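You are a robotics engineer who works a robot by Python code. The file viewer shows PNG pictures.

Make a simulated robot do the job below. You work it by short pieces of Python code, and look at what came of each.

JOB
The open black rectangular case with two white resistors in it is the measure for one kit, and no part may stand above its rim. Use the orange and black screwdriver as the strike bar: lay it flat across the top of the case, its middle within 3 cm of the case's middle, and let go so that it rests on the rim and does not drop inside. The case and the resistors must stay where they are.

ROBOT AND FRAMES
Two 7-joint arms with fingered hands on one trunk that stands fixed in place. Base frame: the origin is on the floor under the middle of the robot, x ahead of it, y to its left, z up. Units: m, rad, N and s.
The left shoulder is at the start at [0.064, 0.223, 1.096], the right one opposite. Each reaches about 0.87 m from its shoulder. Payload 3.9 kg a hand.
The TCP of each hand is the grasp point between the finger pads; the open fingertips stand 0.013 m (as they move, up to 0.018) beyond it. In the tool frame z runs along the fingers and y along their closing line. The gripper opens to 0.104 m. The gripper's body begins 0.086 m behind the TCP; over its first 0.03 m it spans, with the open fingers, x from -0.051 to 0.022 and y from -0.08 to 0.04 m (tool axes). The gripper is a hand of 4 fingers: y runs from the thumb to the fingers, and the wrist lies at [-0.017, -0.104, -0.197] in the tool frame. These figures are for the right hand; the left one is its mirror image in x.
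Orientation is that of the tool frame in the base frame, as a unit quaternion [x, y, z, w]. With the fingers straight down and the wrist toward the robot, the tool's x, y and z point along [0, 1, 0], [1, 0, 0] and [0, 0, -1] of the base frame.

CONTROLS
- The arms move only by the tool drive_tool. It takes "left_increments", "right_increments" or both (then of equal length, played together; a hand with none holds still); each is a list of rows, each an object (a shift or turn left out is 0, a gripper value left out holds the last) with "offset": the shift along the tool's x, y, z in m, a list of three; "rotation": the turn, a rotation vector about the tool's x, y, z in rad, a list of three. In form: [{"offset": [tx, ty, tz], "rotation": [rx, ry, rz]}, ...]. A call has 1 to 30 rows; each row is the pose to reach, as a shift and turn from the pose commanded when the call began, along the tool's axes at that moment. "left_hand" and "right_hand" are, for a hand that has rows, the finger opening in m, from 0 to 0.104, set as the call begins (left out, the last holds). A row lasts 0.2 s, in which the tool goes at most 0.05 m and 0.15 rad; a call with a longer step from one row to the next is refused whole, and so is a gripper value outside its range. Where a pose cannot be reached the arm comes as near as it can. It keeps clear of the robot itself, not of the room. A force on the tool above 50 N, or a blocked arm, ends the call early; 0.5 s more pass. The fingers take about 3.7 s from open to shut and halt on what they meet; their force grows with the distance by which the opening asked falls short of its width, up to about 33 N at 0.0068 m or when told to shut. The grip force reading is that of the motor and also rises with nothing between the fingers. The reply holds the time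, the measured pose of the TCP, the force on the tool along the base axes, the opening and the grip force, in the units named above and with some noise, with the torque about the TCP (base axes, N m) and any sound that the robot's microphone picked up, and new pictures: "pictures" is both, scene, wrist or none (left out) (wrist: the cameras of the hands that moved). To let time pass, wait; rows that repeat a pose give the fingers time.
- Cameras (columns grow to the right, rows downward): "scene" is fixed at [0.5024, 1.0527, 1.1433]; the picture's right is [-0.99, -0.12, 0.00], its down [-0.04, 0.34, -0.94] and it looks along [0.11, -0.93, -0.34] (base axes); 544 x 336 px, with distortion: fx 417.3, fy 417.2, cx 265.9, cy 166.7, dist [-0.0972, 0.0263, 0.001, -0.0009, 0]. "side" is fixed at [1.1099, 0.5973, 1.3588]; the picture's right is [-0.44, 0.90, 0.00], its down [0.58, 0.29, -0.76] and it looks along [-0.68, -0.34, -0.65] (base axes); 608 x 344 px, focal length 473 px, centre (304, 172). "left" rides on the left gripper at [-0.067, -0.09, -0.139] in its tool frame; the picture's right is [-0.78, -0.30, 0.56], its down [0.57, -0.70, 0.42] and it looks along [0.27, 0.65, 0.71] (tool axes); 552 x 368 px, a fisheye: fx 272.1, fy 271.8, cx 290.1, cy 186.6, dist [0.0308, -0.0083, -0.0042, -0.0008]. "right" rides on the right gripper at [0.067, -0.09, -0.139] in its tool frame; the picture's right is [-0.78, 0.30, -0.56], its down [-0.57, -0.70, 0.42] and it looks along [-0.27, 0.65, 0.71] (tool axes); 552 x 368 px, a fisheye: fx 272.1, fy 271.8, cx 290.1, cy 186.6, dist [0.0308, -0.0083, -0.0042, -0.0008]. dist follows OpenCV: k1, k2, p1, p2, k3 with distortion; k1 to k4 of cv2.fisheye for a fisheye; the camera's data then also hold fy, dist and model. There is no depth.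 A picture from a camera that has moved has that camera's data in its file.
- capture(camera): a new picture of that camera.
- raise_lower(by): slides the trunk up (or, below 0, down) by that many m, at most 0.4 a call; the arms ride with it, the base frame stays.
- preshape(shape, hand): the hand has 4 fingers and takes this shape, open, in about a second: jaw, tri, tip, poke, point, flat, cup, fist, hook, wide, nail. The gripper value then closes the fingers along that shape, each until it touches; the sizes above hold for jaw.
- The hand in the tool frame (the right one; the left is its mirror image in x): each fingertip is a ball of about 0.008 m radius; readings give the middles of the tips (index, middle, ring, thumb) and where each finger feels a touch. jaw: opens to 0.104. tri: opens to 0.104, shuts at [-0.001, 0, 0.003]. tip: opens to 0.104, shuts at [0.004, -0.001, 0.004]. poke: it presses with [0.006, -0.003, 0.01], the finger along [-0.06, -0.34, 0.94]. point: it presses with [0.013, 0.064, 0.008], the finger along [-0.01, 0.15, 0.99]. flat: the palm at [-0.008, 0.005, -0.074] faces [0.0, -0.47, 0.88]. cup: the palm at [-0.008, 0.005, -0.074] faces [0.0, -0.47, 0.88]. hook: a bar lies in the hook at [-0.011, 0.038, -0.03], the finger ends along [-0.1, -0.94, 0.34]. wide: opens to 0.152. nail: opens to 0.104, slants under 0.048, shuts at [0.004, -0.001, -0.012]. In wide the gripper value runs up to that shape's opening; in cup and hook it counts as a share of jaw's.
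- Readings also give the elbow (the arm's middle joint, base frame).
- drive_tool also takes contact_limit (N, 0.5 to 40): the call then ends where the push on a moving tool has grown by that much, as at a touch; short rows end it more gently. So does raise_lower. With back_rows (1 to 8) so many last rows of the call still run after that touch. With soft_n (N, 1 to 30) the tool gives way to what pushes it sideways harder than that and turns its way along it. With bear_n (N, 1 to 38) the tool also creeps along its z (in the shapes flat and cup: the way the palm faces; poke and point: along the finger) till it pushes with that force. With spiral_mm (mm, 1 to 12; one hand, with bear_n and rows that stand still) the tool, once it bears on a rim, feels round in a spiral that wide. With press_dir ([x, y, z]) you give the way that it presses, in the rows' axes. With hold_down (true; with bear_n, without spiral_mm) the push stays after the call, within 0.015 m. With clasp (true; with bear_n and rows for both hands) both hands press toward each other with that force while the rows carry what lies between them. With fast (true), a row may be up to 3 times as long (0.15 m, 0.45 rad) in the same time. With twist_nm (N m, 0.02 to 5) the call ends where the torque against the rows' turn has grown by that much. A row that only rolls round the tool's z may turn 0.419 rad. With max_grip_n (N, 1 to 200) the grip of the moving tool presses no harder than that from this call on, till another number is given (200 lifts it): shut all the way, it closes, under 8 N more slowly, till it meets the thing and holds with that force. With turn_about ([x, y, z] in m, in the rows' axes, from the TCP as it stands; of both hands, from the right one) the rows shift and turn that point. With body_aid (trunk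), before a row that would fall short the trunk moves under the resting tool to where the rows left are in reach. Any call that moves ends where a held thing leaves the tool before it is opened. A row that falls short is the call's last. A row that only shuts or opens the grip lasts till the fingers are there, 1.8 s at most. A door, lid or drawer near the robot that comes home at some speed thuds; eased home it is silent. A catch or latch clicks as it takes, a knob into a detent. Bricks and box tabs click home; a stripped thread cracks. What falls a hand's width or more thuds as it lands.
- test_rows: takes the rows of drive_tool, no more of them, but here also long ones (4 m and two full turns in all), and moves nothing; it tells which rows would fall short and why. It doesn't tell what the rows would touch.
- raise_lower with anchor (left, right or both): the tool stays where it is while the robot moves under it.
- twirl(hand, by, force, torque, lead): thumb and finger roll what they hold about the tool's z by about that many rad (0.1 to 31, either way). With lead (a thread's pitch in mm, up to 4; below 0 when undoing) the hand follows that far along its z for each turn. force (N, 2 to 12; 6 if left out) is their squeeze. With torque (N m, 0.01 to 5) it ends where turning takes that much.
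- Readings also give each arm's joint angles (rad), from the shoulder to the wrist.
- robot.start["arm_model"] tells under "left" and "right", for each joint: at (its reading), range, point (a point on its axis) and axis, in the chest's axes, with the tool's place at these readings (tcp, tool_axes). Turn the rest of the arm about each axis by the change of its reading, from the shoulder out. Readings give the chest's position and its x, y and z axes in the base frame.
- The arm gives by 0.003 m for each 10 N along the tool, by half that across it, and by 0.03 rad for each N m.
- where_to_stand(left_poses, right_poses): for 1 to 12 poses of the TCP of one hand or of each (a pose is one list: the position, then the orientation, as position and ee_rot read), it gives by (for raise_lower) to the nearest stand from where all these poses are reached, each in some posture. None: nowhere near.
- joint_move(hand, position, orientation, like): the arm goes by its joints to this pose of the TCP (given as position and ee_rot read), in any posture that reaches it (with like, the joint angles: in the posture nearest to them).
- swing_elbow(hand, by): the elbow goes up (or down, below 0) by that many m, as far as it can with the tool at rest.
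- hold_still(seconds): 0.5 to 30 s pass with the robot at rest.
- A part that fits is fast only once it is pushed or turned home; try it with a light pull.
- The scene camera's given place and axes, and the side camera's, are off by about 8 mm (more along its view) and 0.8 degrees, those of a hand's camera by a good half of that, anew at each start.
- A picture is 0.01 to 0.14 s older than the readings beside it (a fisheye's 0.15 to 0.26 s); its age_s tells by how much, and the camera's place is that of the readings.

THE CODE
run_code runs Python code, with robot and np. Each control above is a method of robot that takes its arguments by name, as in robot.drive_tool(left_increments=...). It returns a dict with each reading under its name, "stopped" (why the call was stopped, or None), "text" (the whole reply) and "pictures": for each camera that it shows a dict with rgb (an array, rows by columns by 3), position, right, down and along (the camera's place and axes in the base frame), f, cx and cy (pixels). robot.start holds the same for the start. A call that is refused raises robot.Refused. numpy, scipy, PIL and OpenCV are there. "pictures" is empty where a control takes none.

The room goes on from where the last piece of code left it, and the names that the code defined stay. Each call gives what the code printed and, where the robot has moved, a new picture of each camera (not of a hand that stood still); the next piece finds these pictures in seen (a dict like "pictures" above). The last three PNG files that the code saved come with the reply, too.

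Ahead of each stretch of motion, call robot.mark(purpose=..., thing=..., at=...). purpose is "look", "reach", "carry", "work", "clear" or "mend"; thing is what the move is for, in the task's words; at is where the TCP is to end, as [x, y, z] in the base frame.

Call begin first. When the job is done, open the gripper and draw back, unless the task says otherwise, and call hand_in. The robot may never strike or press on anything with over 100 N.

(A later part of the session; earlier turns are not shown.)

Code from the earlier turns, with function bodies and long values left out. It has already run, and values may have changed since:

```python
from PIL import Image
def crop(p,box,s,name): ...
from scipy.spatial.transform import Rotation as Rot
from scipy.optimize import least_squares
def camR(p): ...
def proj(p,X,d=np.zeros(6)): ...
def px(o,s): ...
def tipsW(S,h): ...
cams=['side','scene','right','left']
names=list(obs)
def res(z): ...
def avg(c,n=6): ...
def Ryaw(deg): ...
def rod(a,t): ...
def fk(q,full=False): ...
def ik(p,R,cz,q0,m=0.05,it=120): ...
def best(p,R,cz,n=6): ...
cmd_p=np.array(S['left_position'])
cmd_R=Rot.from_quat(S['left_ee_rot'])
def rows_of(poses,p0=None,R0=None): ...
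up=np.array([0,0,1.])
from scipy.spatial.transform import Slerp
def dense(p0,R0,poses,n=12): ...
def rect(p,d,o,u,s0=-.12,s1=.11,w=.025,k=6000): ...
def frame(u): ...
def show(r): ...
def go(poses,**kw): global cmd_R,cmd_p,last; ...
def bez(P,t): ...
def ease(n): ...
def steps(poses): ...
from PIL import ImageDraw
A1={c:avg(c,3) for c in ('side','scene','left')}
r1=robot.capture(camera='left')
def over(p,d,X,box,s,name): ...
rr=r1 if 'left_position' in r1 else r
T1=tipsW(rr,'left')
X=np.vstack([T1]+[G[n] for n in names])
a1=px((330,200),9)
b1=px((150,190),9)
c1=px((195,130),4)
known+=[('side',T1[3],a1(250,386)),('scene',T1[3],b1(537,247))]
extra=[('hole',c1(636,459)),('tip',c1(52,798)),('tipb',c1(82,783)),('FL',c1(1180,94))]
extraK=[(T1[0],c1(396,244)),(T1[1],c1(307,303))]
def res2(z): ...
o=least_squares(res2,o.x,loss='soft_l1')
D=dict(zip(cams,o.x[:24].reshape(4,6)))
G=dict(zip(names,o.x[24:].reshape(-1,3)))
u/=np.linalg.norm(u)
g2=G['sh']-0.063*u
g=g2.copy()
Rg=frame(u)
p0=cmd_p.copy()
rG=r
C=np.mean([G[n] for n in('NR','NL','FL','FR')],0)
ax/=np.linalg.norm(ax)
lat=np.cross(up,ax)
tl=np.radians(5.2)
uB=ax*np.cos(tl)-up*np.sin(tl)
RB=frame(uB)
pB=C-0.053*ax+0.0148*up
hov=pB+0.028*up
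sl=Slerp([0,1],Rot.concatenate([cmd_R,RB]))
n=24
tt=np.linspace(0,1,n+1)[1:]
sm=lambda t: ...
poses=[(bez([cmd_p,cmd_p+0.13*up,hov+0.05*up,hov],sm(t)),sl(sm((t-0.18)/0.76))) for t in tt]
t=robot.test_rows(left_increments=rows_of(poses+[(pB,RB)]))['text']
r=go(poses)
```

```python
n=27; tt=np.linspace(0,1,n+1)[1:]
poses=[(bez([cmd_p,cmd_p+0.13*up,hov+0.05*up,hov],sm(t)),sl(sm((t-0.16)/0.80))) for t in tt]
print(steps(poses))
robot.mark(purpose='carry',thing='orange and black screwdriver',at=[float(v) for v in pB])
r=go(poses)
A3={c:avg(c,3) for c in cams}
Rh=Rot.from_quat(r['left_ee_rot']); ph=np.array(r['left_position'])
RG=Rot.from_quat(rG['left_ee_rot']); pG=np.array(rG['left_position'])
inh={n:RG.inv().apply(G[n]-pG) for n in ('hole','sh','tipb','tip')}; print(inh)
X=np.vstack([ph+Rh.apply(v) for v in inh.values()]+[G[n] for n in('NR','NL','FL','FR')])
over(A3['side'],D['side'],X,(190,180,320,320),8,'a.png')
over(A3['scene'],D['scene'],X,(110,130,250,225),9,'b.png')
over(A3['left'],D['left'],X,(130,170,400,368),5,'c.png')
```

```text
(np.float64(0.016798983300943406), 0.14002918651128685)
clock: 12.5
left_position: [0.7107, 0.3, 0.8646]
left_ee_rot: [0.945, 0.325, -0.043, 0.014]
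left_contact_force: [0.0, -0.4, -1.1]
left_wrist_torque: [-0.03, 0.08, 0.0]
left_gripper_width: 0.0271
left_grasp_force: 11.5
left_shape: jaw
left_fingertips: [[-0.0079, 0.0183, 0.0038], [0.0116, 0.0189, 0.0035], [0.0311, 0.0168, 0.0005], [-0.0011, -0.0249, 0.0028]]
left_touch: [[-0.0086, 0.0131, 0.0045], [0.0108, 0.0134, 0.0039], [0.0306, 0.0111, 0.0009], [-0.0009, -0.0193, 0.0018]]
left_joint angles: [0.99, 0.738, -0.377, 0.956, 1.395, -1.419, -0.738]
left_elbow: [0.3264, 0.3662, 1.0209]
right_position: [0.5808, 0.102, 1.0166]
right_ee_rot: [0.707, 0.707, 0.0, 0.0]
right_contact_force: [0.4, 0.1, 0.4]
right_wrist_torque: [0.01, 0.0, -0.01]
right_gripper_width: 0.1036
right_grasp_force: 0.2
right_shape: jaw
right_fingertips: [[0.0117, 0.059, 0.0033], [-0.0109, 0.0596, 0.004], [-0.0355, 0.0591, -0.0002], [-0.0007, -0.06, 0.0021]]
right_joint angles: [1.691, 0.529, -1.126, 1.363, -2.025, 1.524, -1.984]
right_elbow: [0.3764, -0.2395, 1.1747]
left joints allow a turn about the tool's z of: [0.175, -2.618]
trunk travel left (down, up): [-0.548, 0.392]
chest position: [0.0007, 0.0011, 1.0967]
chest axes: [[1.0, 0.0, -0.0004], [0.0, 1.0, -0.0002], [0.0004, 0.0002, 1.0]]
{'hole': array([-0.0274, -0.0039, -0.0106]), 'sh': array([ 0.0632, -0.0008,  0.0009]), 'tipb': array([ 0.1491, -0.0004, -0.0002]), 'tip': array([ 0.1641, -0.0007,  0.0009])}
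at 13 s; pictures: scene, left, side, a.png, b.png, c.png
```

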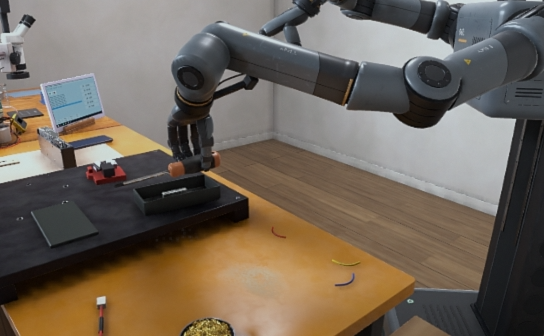

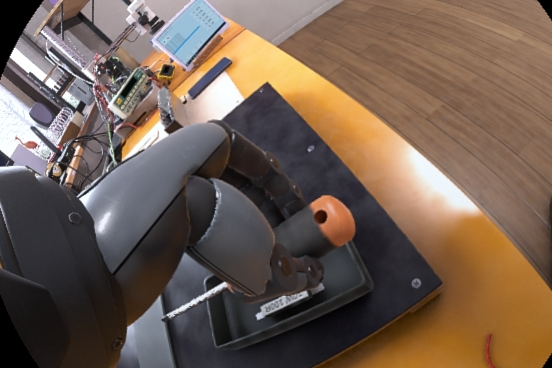

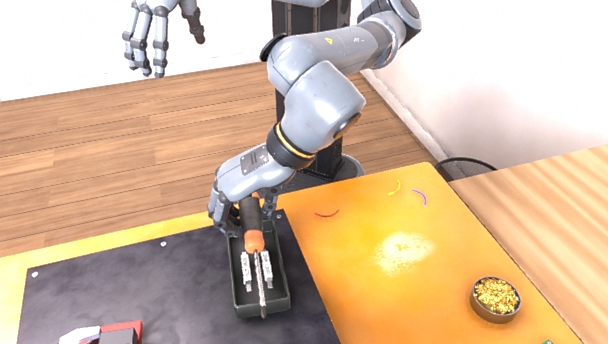

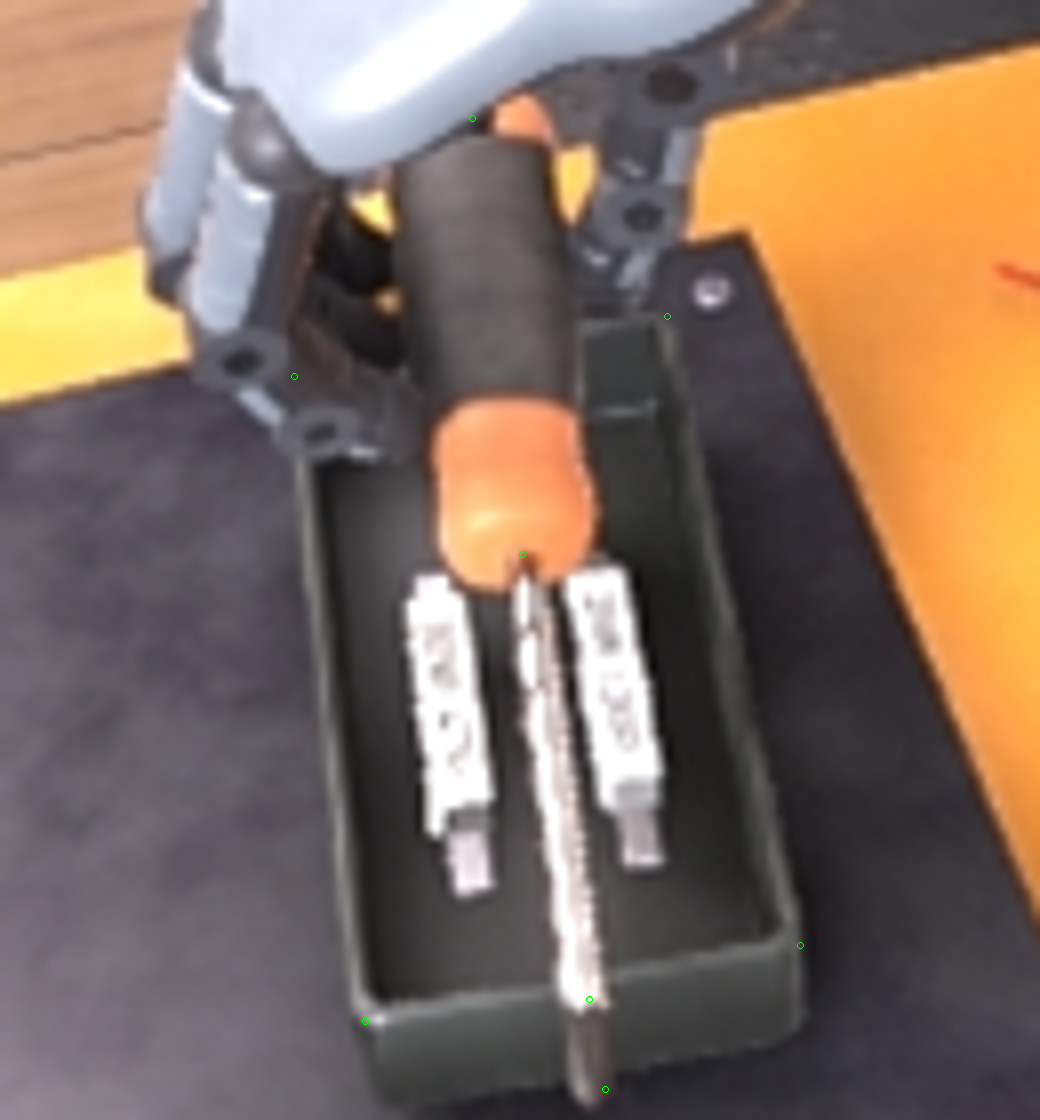

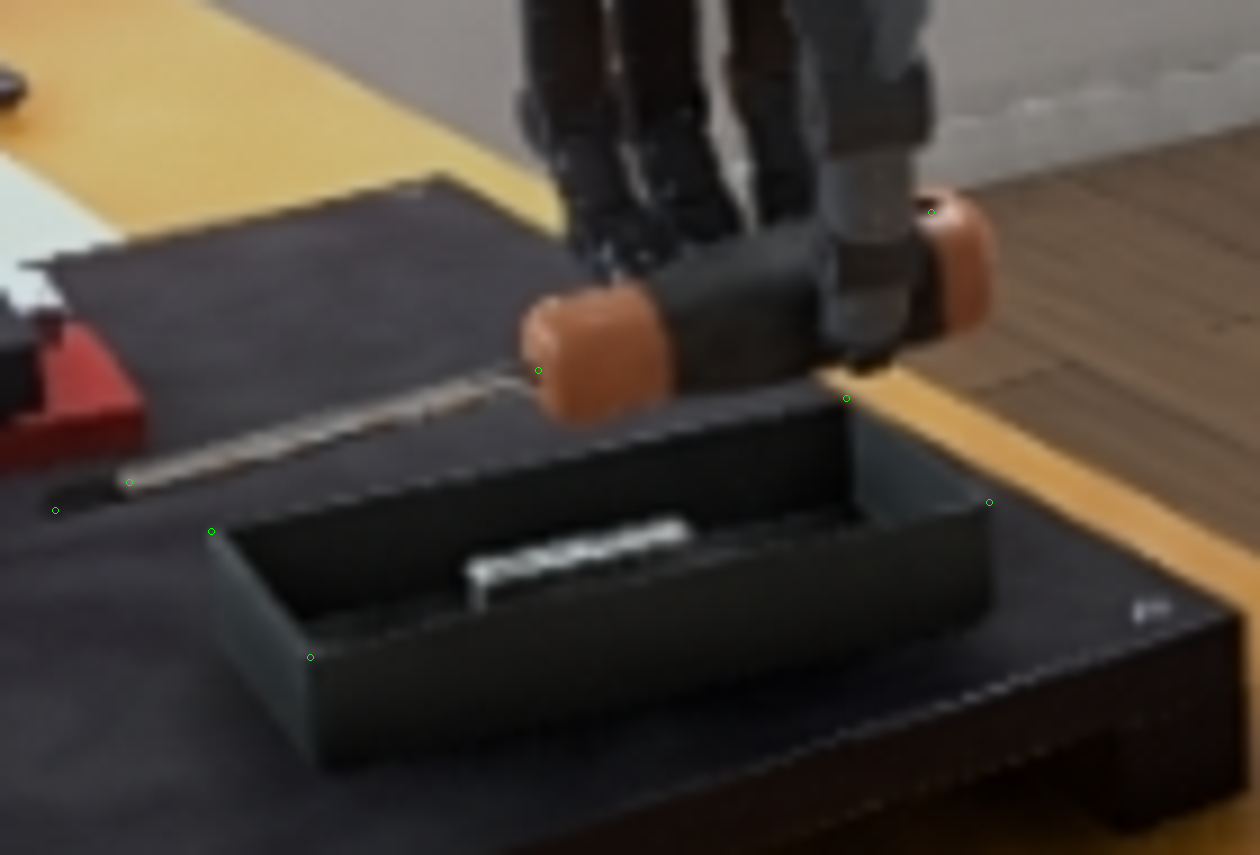

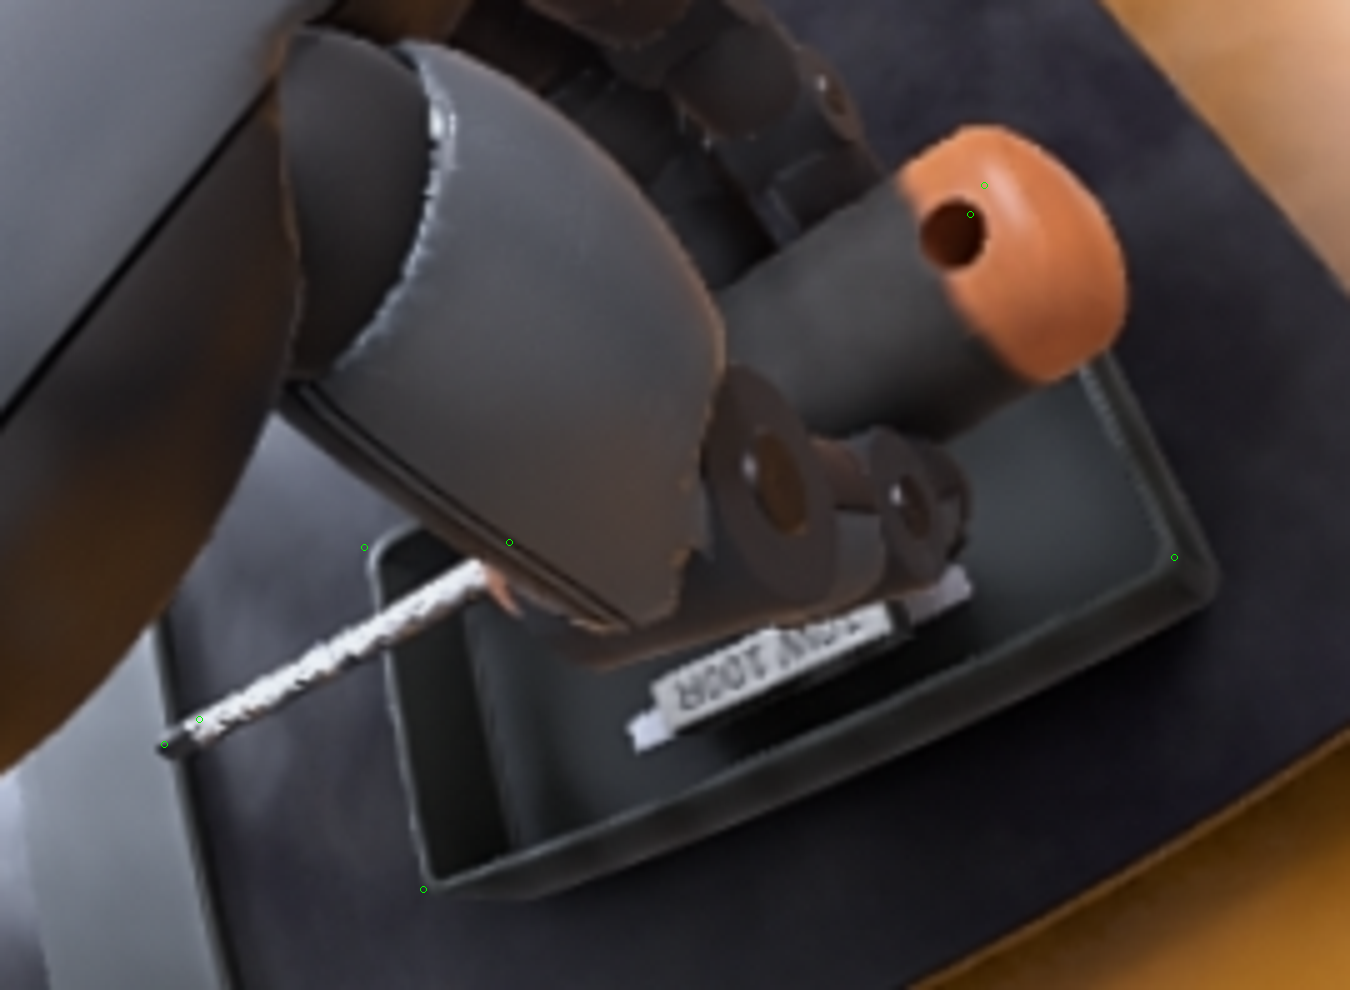

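```python
a3=px((190,180),8); b3=px((110,130),9); c3=px((130,170),5)
def tri(A,ob):
    f=lambda X:np.concatenate([proj(A[c],X,D[c])[0]-uv for c,uv in ob.items()])
    o_=least_squares(f,C); return o_.x,o_.fun
Cf=np.array([ax,lat,up])
H={}
for n,ob in dict(tip=dict(side=a3(592,1102),scene=b3(44,503),left=c3(160,752)),tipb=dict(side=a3(584,1015),scene=b3(121,482),left=c3(192,733)),sh=dict(side=a3(526,568),scene=b3(535,368)),hole=dict(side=a3(476,120),scene=b3(926,204),left=c3(953,234))).items():
    H[n],e=tri(A3,ob); print(n,Cf@(H[n]-C),Rh.inv().apply(H[n]-ph),e.round(1))
uu=H['tip']-H['sh']; uu/=np.linalg.norm(uu); print(Cf@uu, Cf@(ph-C), Cf@(cmd_p-C),(cmd_R.inv()*Rh).as_rotvec())
ims=[]
for c in cams:
    p=dict(A3[c]); p['rgb']=255*(p['rgb']/255)**0.7; ims.append(rect(p,D[c],H['sh'],uu))
Image.fromarray(np.vstack(ims)).save('a.png')
crop(A3['right'],(40,20,240,190),6,'b.png')
```

```text
tip [ 0.1131 -0.0008  0.0265] [ 0.1661 -0.0002  0.0007] [ 1.5 -0.   0.1  0.9 -0.4 -1.5]
tipb [0.099  0.     0.0288] [ 0.1518 -0.001  -0.0003] [ 1.5 -0.2 -0.5  0.6 -0.  -1.3]
sh [0.0126 0.0001 0.0354] [ 0.0652 -0.0011  0.0009] [-0.1 -0.6 -0.5  0.6]
hole [-0.076   0.0049  0.0568] [-0.025  -0.0057 -0.0124] [ 0.9  0.  -0.2  0.6 -0.1 -0.5]
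[ 0.996  -0.0096 -0.0884] [-0.0522 -0.0009  0.0422] [-0.053  -0.      0.0428] [0.0016 0.0003 0.0012]
at 13 s; pictures: a.png, b.png
```

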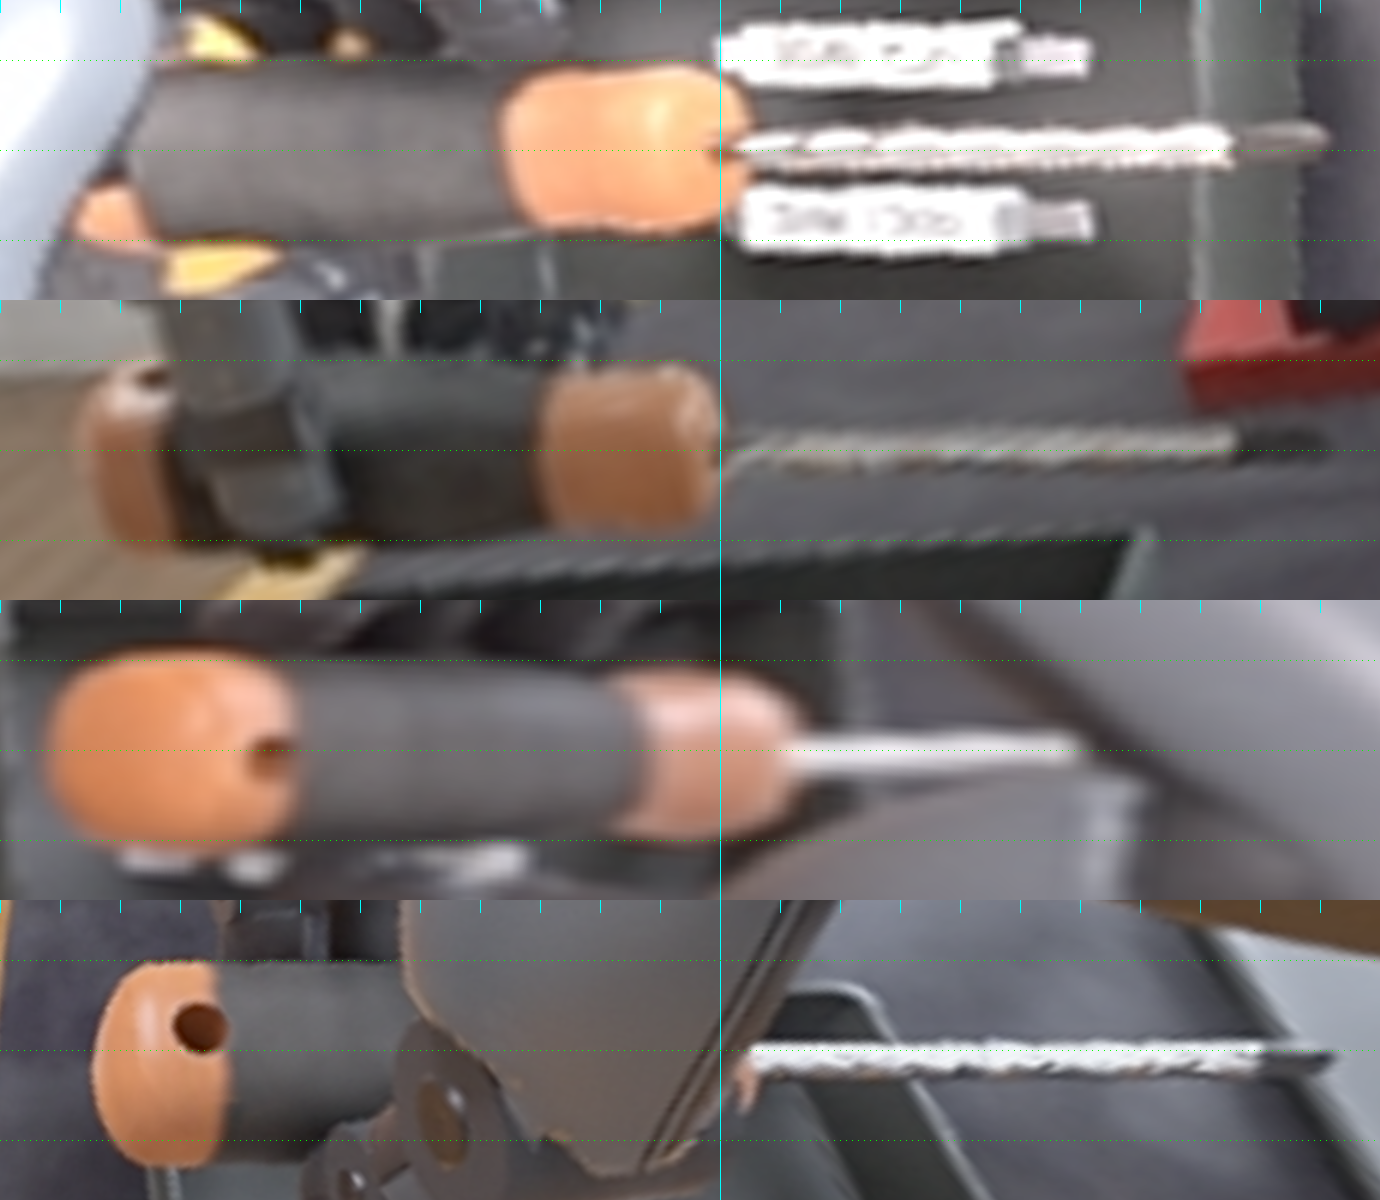

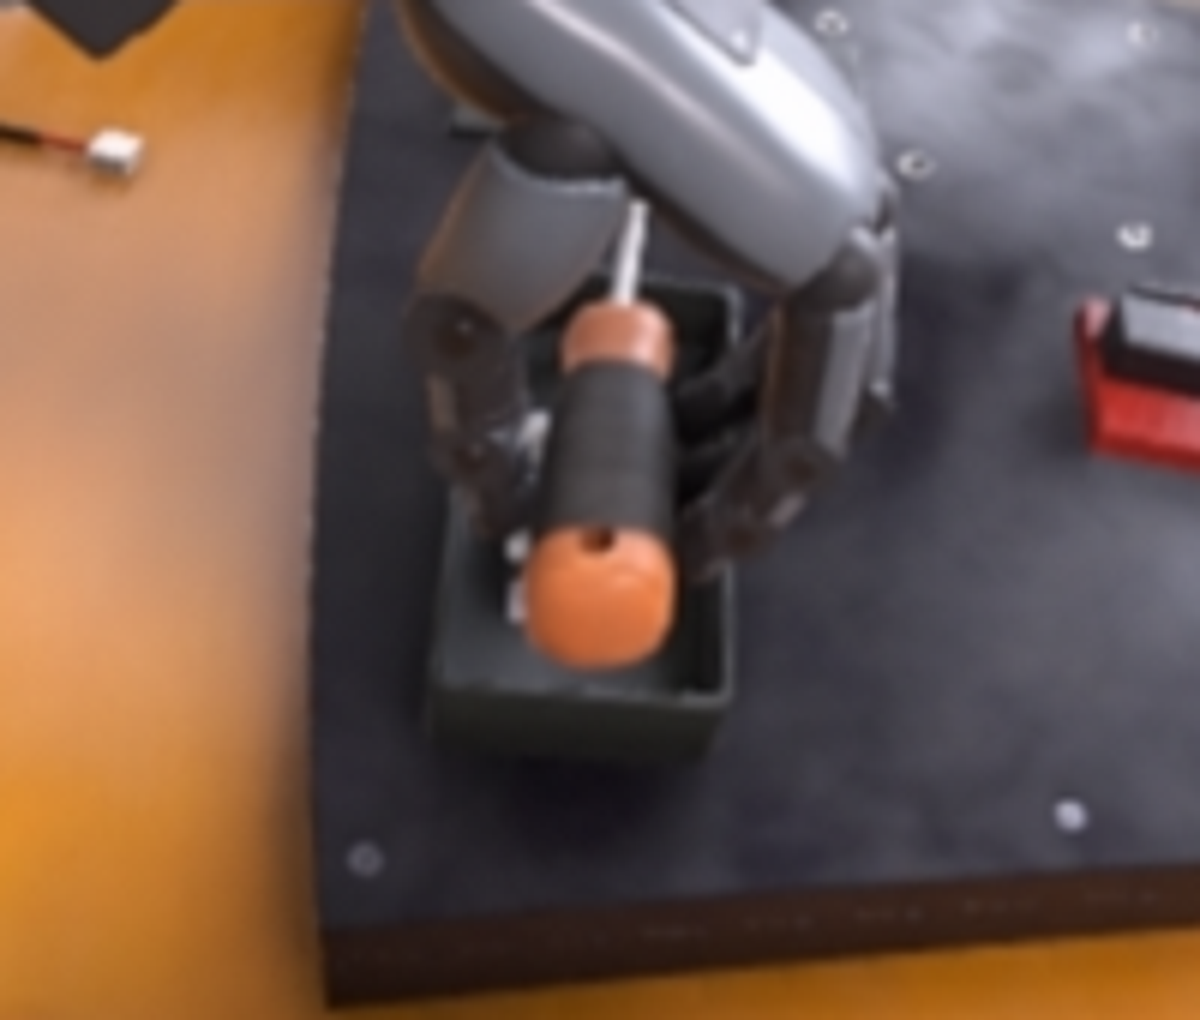

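```python
tl=np.radians(5.5); RB2=frame(ax*np.cos(tl)-up*np.sin(tl))
dz=[.004,.009,.014,.018,.021,.023,.0242]+list(np.arange(.025,.0315,.0006))
p0=cmd_p.copy(); sl=Slerp([0,1],Rot.concatenate([cmd_R,RB2]))
poses=[(p0-d*up-0.003*ax*min(1,d/.018),sl(min(1,d/.018))) for d in dz]
robot.mark(purpose='carry',thing='orange and black screwdriver',at=[float(v) for v in p0-.027*up-.003*ax])
r=go(poses,contact_limit=1.8)
print(Cf@(np.array(r['left_position'])-C))
A4={c:avg(c,3) for c in cams}
def gam(p,g=.7): q=dict(p); q['rgb']=255*(p['rgb']/255)**g; return q
crop(gam(A4['scene']),(110,140,250,230),9,'a.png')
crop(gam(A4['right']),(80,40,200,170),8,'b.png')
crop(gam(A4['left']),(130,170,400,368),5,'c.png')
```

```text
clock: 16.9
left_position: [0.7096, 0.2997, 0.8356]
left_ee_rot: [0.945, 0.325, -0.045, 0.015]
left_contact_force: [0.4, 0.5, 0.4]
left_wrist_torque: [-0.01, 0.0, 0.05]
left_gripper_width: 0.0271
left_grasp_force: 12.3
left_shape: jaw
left_fingertips: [[-0.0079, 0.0183, 0.0038], [0.0116, 0.0189, 0.0035], [0.0305, 0.017, -0.0011], [-0.0011, -0.0249, 0.0028]]
left_touch: [[-0.0084, 0.0127, 0.0052], [0.0111, 0.0125, 0.0035], [0.03, 0.0115, 0.0003], [-0.0016, -0.0186, 0.0021]]
left_joint angles: [0.956, 0.716, -0.379, 0.935, 1.386, -1.381, -0.77]
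left_elbow: [0.3238, 0.3617, 1.0092]
right_position: [0.5805, 0.1019, 1.0167]
right_ee_rot: [0.707, 0.707, 0.001, 0.0]
right_contact_force: [-0.2, 0.4, -1.0]
right_wrist_torque: [0.03, -0.01, 0.0]
right_gripper_width: 0.1036
right_grasp_force: 0.0
right_shape: jaw
right_fingertips: [[0.0117, 0.059, 0.0033], [-0.0109, 0.0596, 0.004], [-0.0355, 0.0591, -0.0002], [-0.0007, -0.06, 0.0021]]
right_joint angles: [1.691, 0.529, -1.126, 1.363, -2.025, 1.524, -1.986]
right_elbow: [0.3764, -0.2395, 1.1747]
left joints allow a turn about the tool's z of: [0.175, -2.618]
trunk travel left (down, up): [-0.548, 0.392]
chest position: [0.0004, 0.001, 1.0967]
chest axes: [[1.0, 0.0, -0.0001], [0.0, 1.0, -0.0001], [0.0001, 0.0001, 1.0]]
stopped in row 18 (left hand): the force on the tool changed by as much as was asked; the commanded pose now lies on the row's line, as far along as the tool got
[-0.0533 -0.0004  0.0132]
at 17 s; pictures: scene, left, side, a.png, b.png, c.png
```

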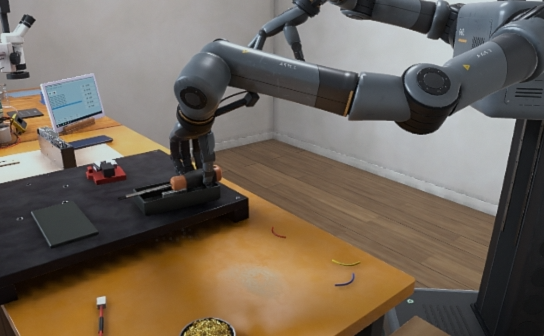

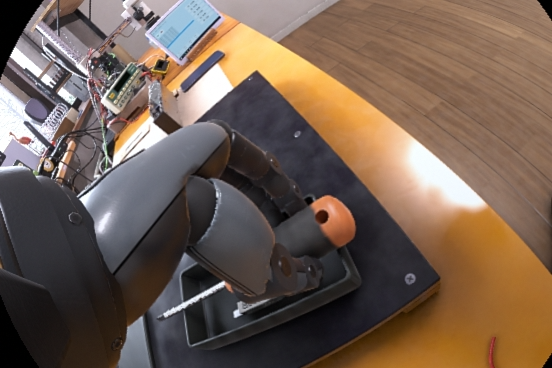

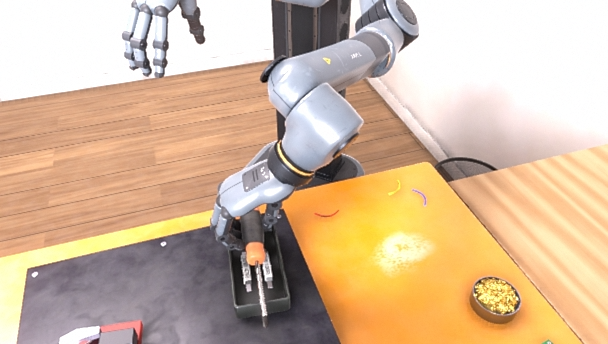

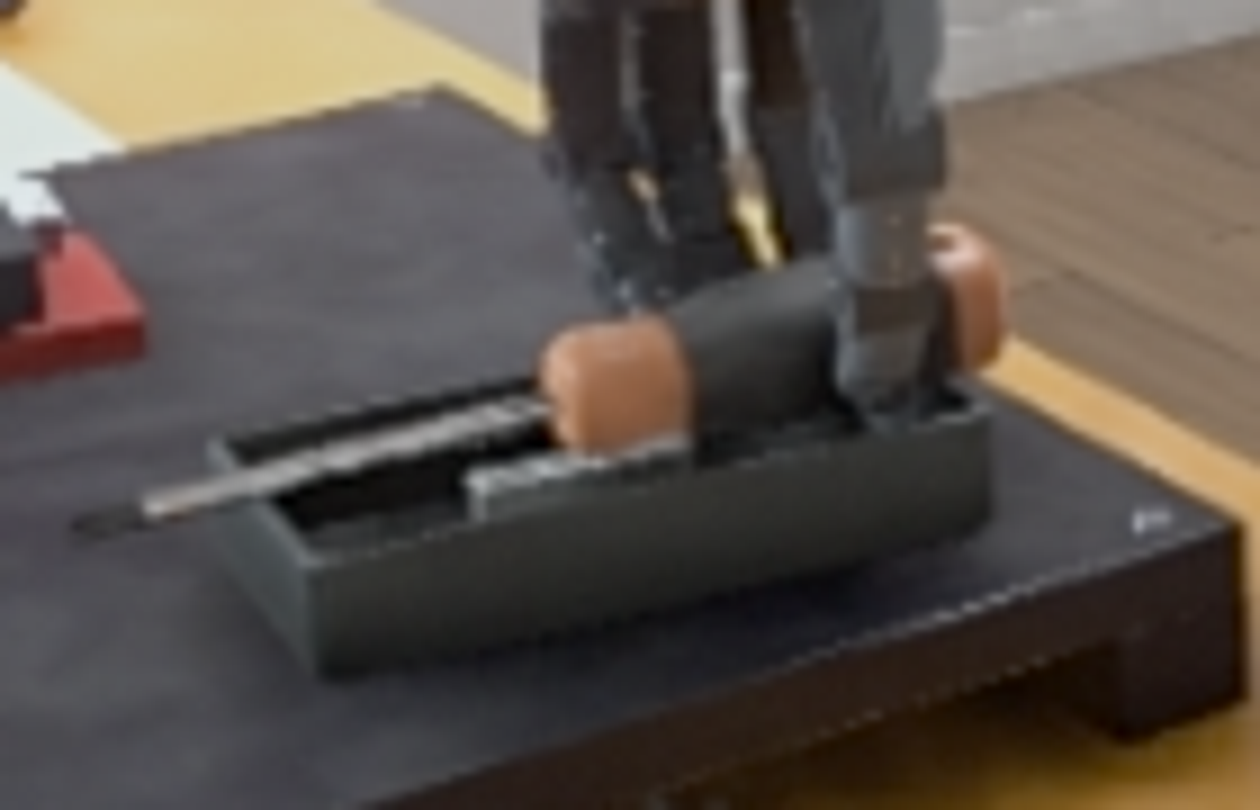

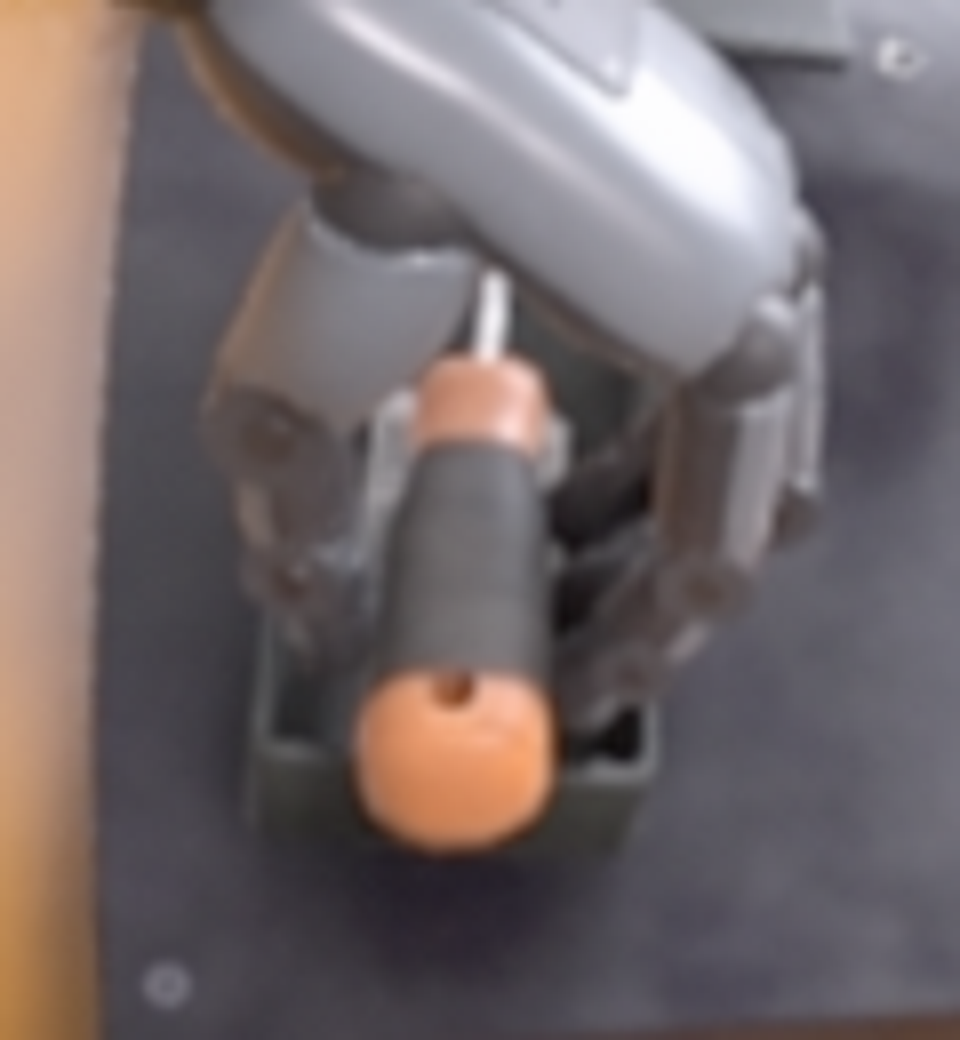

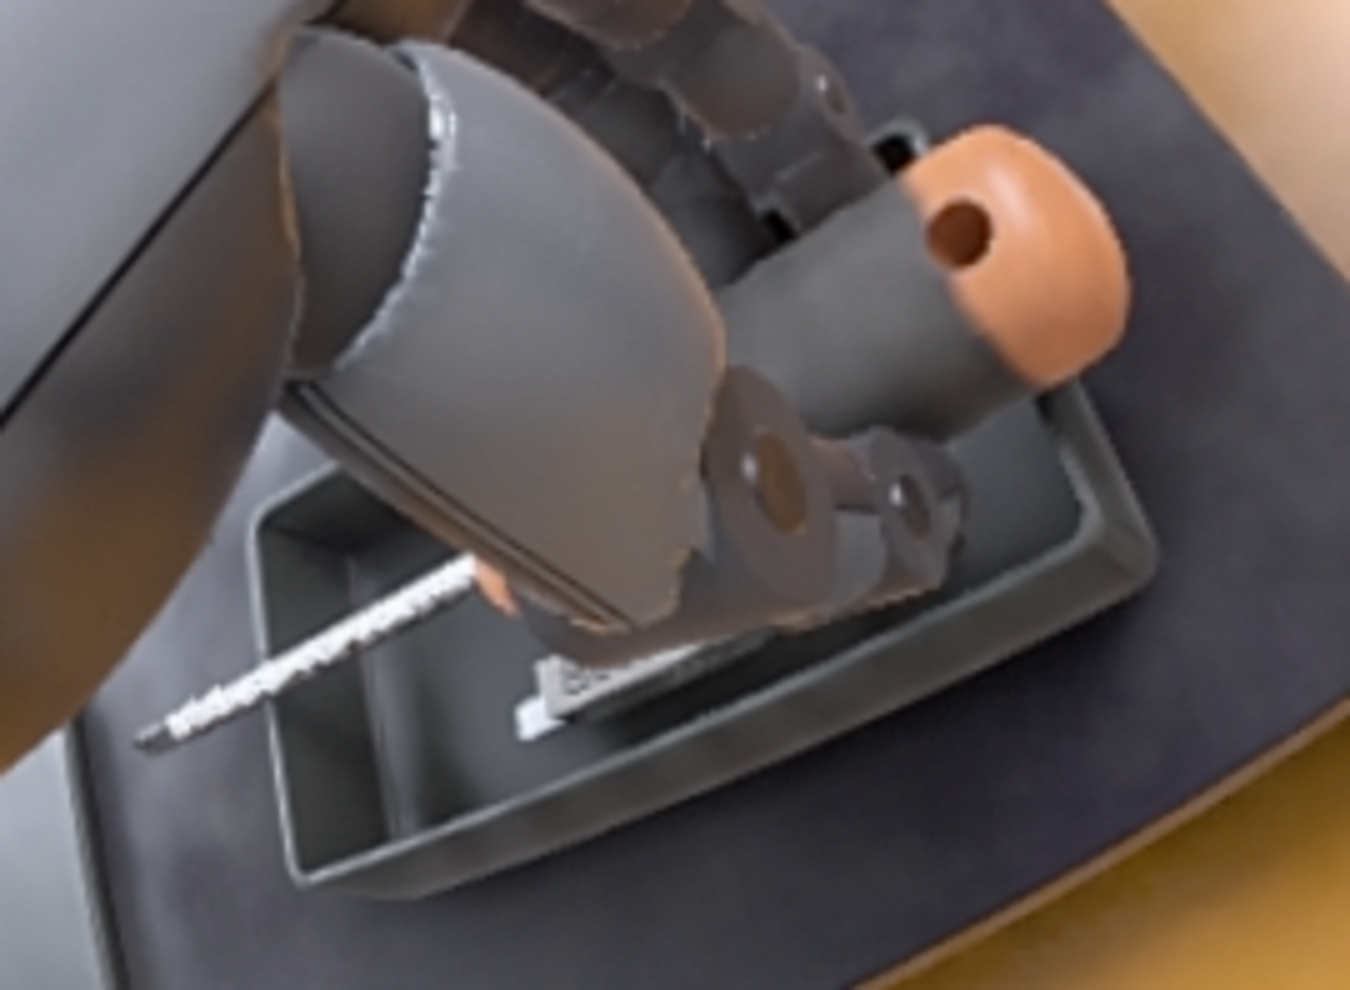

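```python
robot.mark(purpose='clear',thing='orange and black screwdriver',at=[float(v) for v in cmd_p])
r=go([(cmd_p,cmd_R)],left_hand=0.045)
A5={c:avg(c,2) for c in cams}
crop(gam(A5['scene']),(110,140,250,230),9,'a.png')
crop(gam(A5['right']),(80,40,200,170),8,'b.png')
crop(gam(A5['left']),(130,170,400,368),5,'c.png')
```

```text
clock: 18.3
left_position: [0.7096, 0.2997, 0.8354]
left_ee_rot: [0.945, 0.325, -0.046, 0.016]
left_contact_force: [0.4, 0.2, -0.4]
left_mean force: [0.11, -0.12, 0.38]
left_wrist_torque: [0.01, 0.01, 0.03]
left_gripper_width: 0.044
left_grasp_force: 0.1
left_shape: jaw
left_fingertips: [[-0.0101, 0.0298, 0.0043], [0.0117, 0.0301, 0.0037], [0.0321, 0.0302, 0.0002], [0.0002, -0.0309, 0.0028]]
left_joint angles: [0.956, 0.714, -0.379, 0.934, 1.388, -1.381, -0.77]
left_elbow: [0.3238, 0.3617, 1.0092]
right_position: [0.5806, 0.1019, 1.0167]
right_ee_rot: [0.707, 0.707, 0.001, 0.0]
right_contact_force: [0.2, -0.4, 0.0]
right_mean force: [-0.1, 0.01, 0.0]
right_wrist_torque: [0.03, -0.01, 0.01]
right_gripper_width: 0.1036
right_grasp_force: 0.1
right_shape: jaw
right_fingertips: [[0.0117, 0.059, 0.0033], [-0.0109, 0.0596, 0.004], [-0.0355, 0.0591, -0.0002], [-0.0007, -0.06, 0.0021]]
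right_joint angles: [1.691, 0.529, -1.126, 1.363, -2.025, 1.524, -1.984]
right_elbow: [0.3764, -0.2395, 1.1747]
left joints allow a turn about the tool's z of: [0.175, -2.618]
trunk travel left (down, up): [-0.548, 0.392]
chest position: [0.0005, 0.001, 1.0967]
chest axes: [[1.0, 0.0, -0.0002], [0.0, 1.0, -0.0001], [0.0002, 0.0001, 1.0]]
at 18 s; pictures: scene, left, side, a.png, b.png, c.png
```

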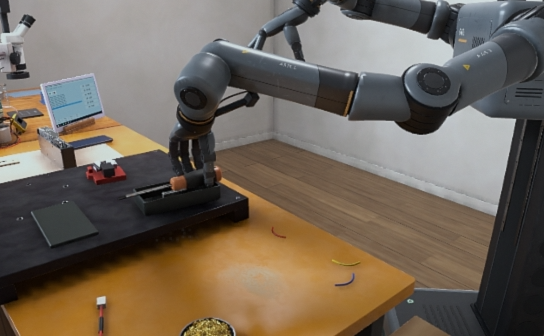

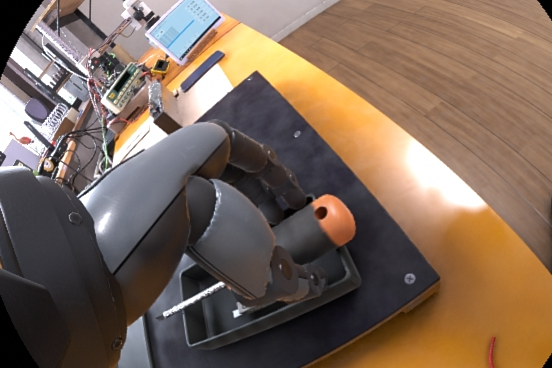

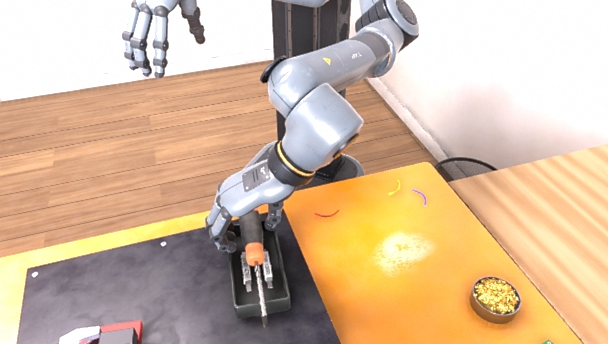

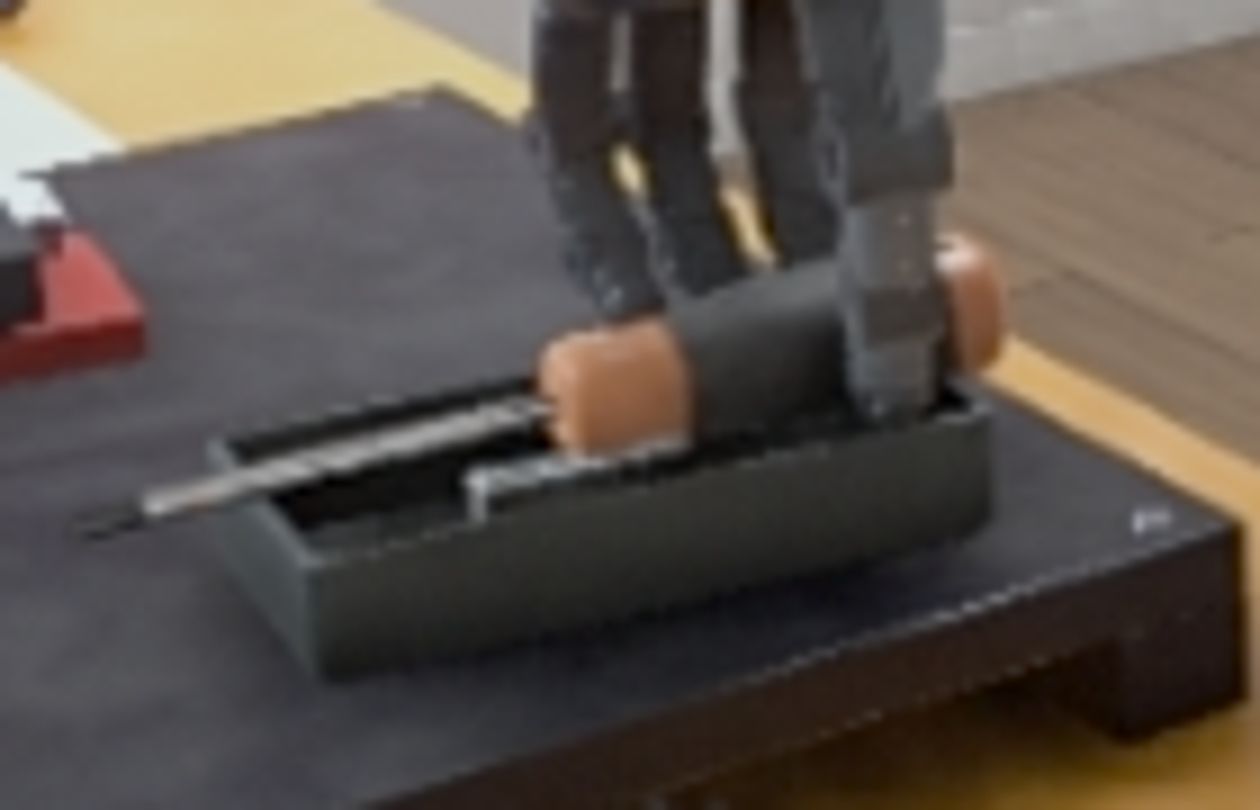

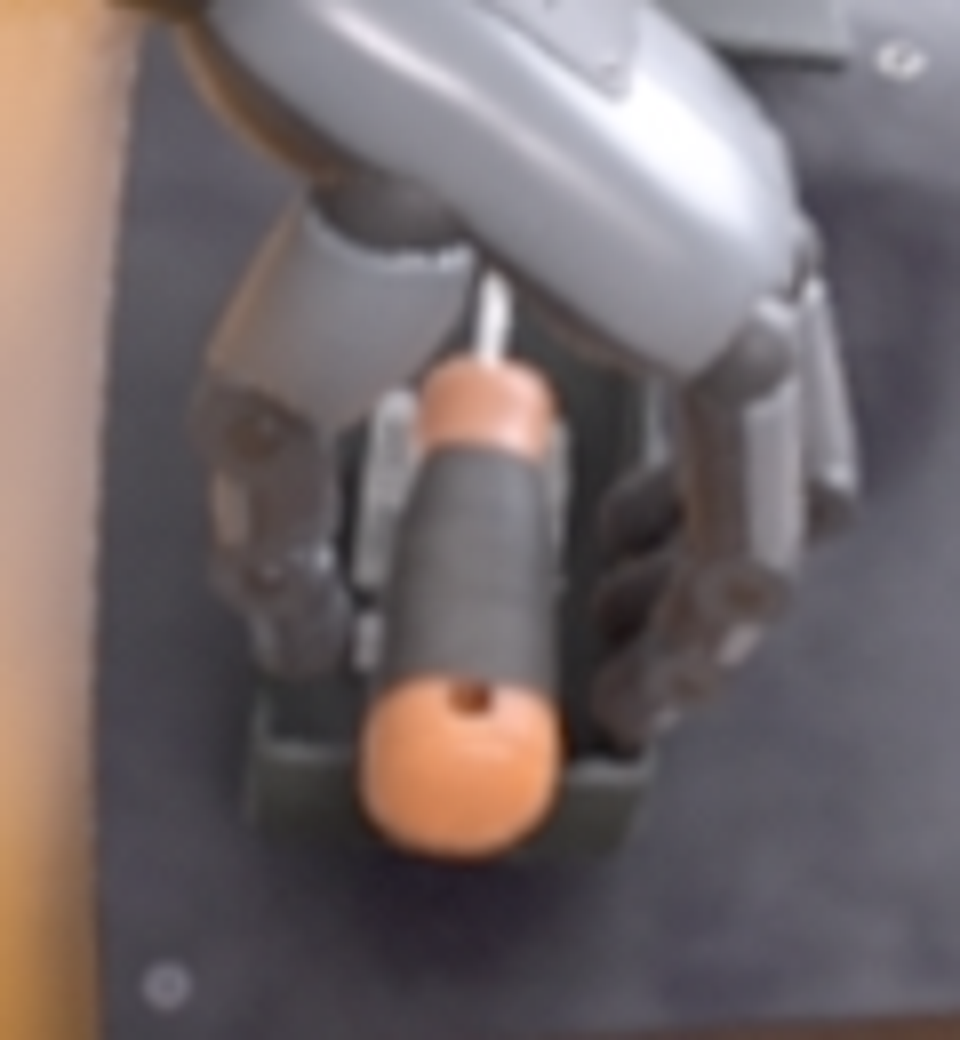

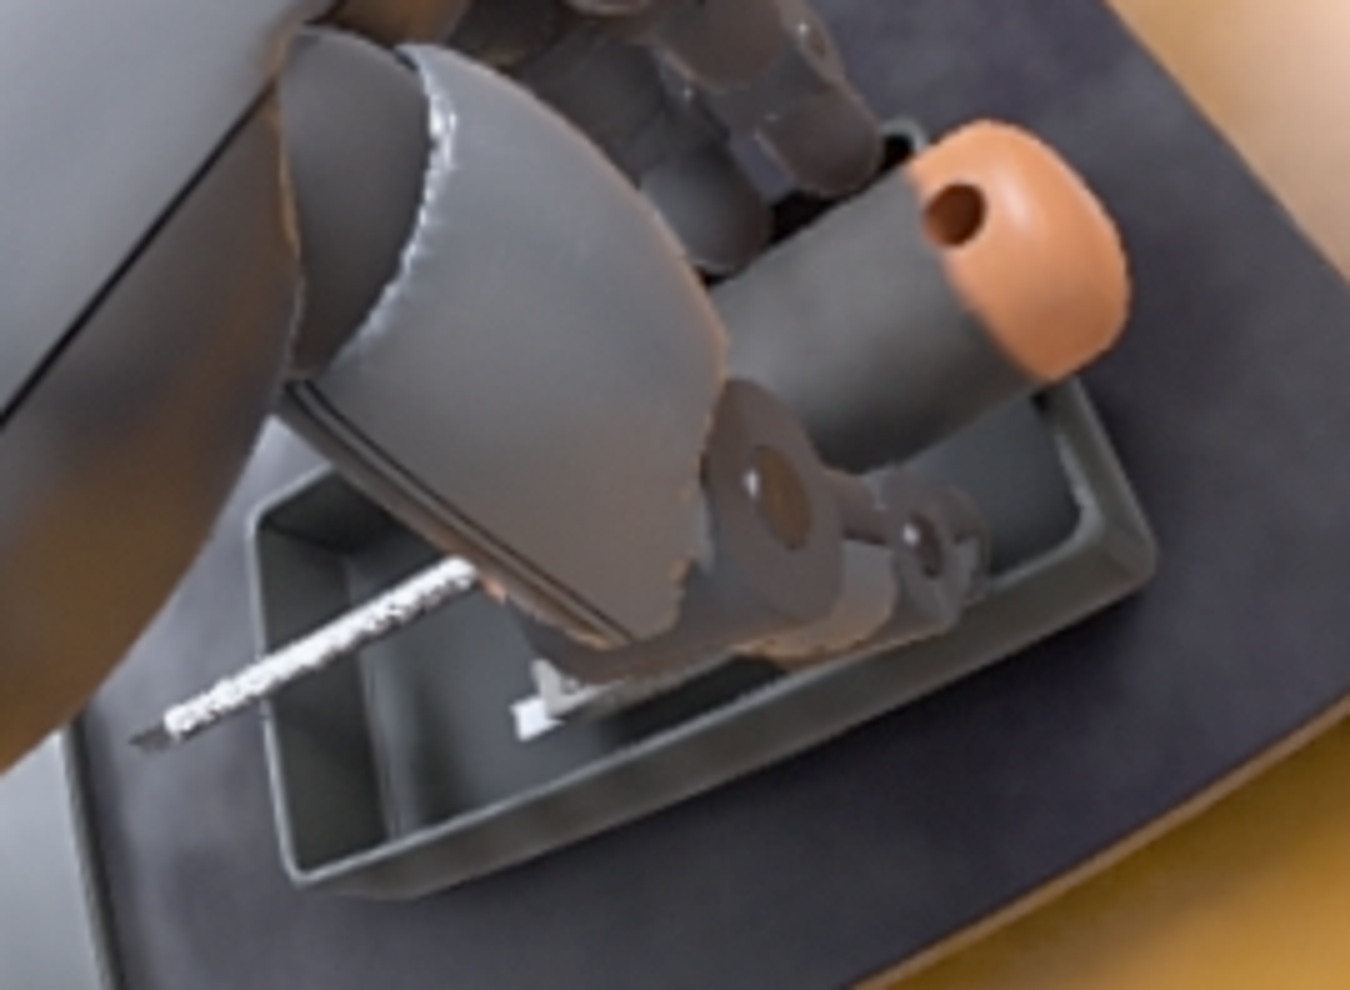

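```python
end=cmd_p+np.array([-.06,.03,.13])
poses=[(bez([cmd_p,cmd_p+.06*up,cmd_p+.11*up,end],t),cmd_R) for t in ease(10)]
t=robot.test_rows(left_increments=rows_of(poses))['text']; print(t,steps(poses)); assert 'every row' in t
robot.mark(purpose='clear',thing='orange and black screwdriver',at=[float(v) for v in end])
r=go(poses,left_hand=0.09)
A6={c:avg(c,3) for c in cams}
X=np.vstack([G[n] for n in('NR','NL','FL','FR')]+[C])
over(gam(A6['side'],1),D['side'],X,(190,200,320,340),8,'a.png')
over(gam(A6['scene']),D['scene'],X,(110,140,250,230),9,'b.png')
over(gam(A6['right']),D['right'],X,(80,40,200,170),8,'c.png')
```

```text
every row is in reach
left fingertips at the last pose, as now bent (base frame): [[0.658, 0.299, 0.962], [0.675, 0.312, 0.96], [0.692, 0.325, 0.962], [0.629, 0.353, 0.962]] (np.float64(0.02192017365616037), 0.0)
clock: 20.7
left_position: [0.6487, 0.3289, 0.965]
left_ee_rot: [0.945, 0.325, -0.045, 0.015]
left_contact_force: [0.2, -0.2, 0.1]
left_wrist_torque: [0.01, -0.02, -0.01]
left_gripper_width: 0.0917
left_grasp_force: 0.0
left_shape: jaw
left_fingertips: [[-0.0128, 0.0525, 0.0054], [0.0116, 0.0518, 0.0036], [0.0343, 0.0516, 0.001], [0.0001, -0.0538, 0.0029]]
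left_joint angles: [0.867, 0.934, -0.204, 1.337, 1.485, -1.613, -0.534]
left_elbow: [0.2849, 0.4171, 1.0261]
right_position: [0.5806, 0.102, 1.0166]
right_ee_rot: [0.707, 0.707, 0.0, 0.0]
right_contact_force: [0.1, -0.2, -0.9]
right_wrist_torque: [-0.01, 0.02, -0.03]
right_gripper_width: 0.1036
right_grasp_force: 0.1
right_shape: jaw
right_fingertips: [[0.0117, 0.059, 0.0033], [-0.0109, 0.0596, 0.004], [-0.0355, 0.0591, -0.0002], [-0.0007, -0.06, 0.0021]]
right_joint angles: [1.691, 0.529, -1.126, 1.363, -2.025, 1.524, -1.984]
right_elbow: [0.3738, -0.2402, 1.1749]
left joints allow a turn about the tool's z of: [0.698, -3.142]
trunk travel left (down, up): [-0.548, 0.392]
chest position: [0.0006, 0.0011, 1.0967]
chest axes: [[1.0, 0.0001, -0.0003], [-0.0001, 1.0, -0.0002], [0.0003, 0.0002, 1.0]]
at 21 s; pictures: scene, left, side, a.png, b.png, c.png
```

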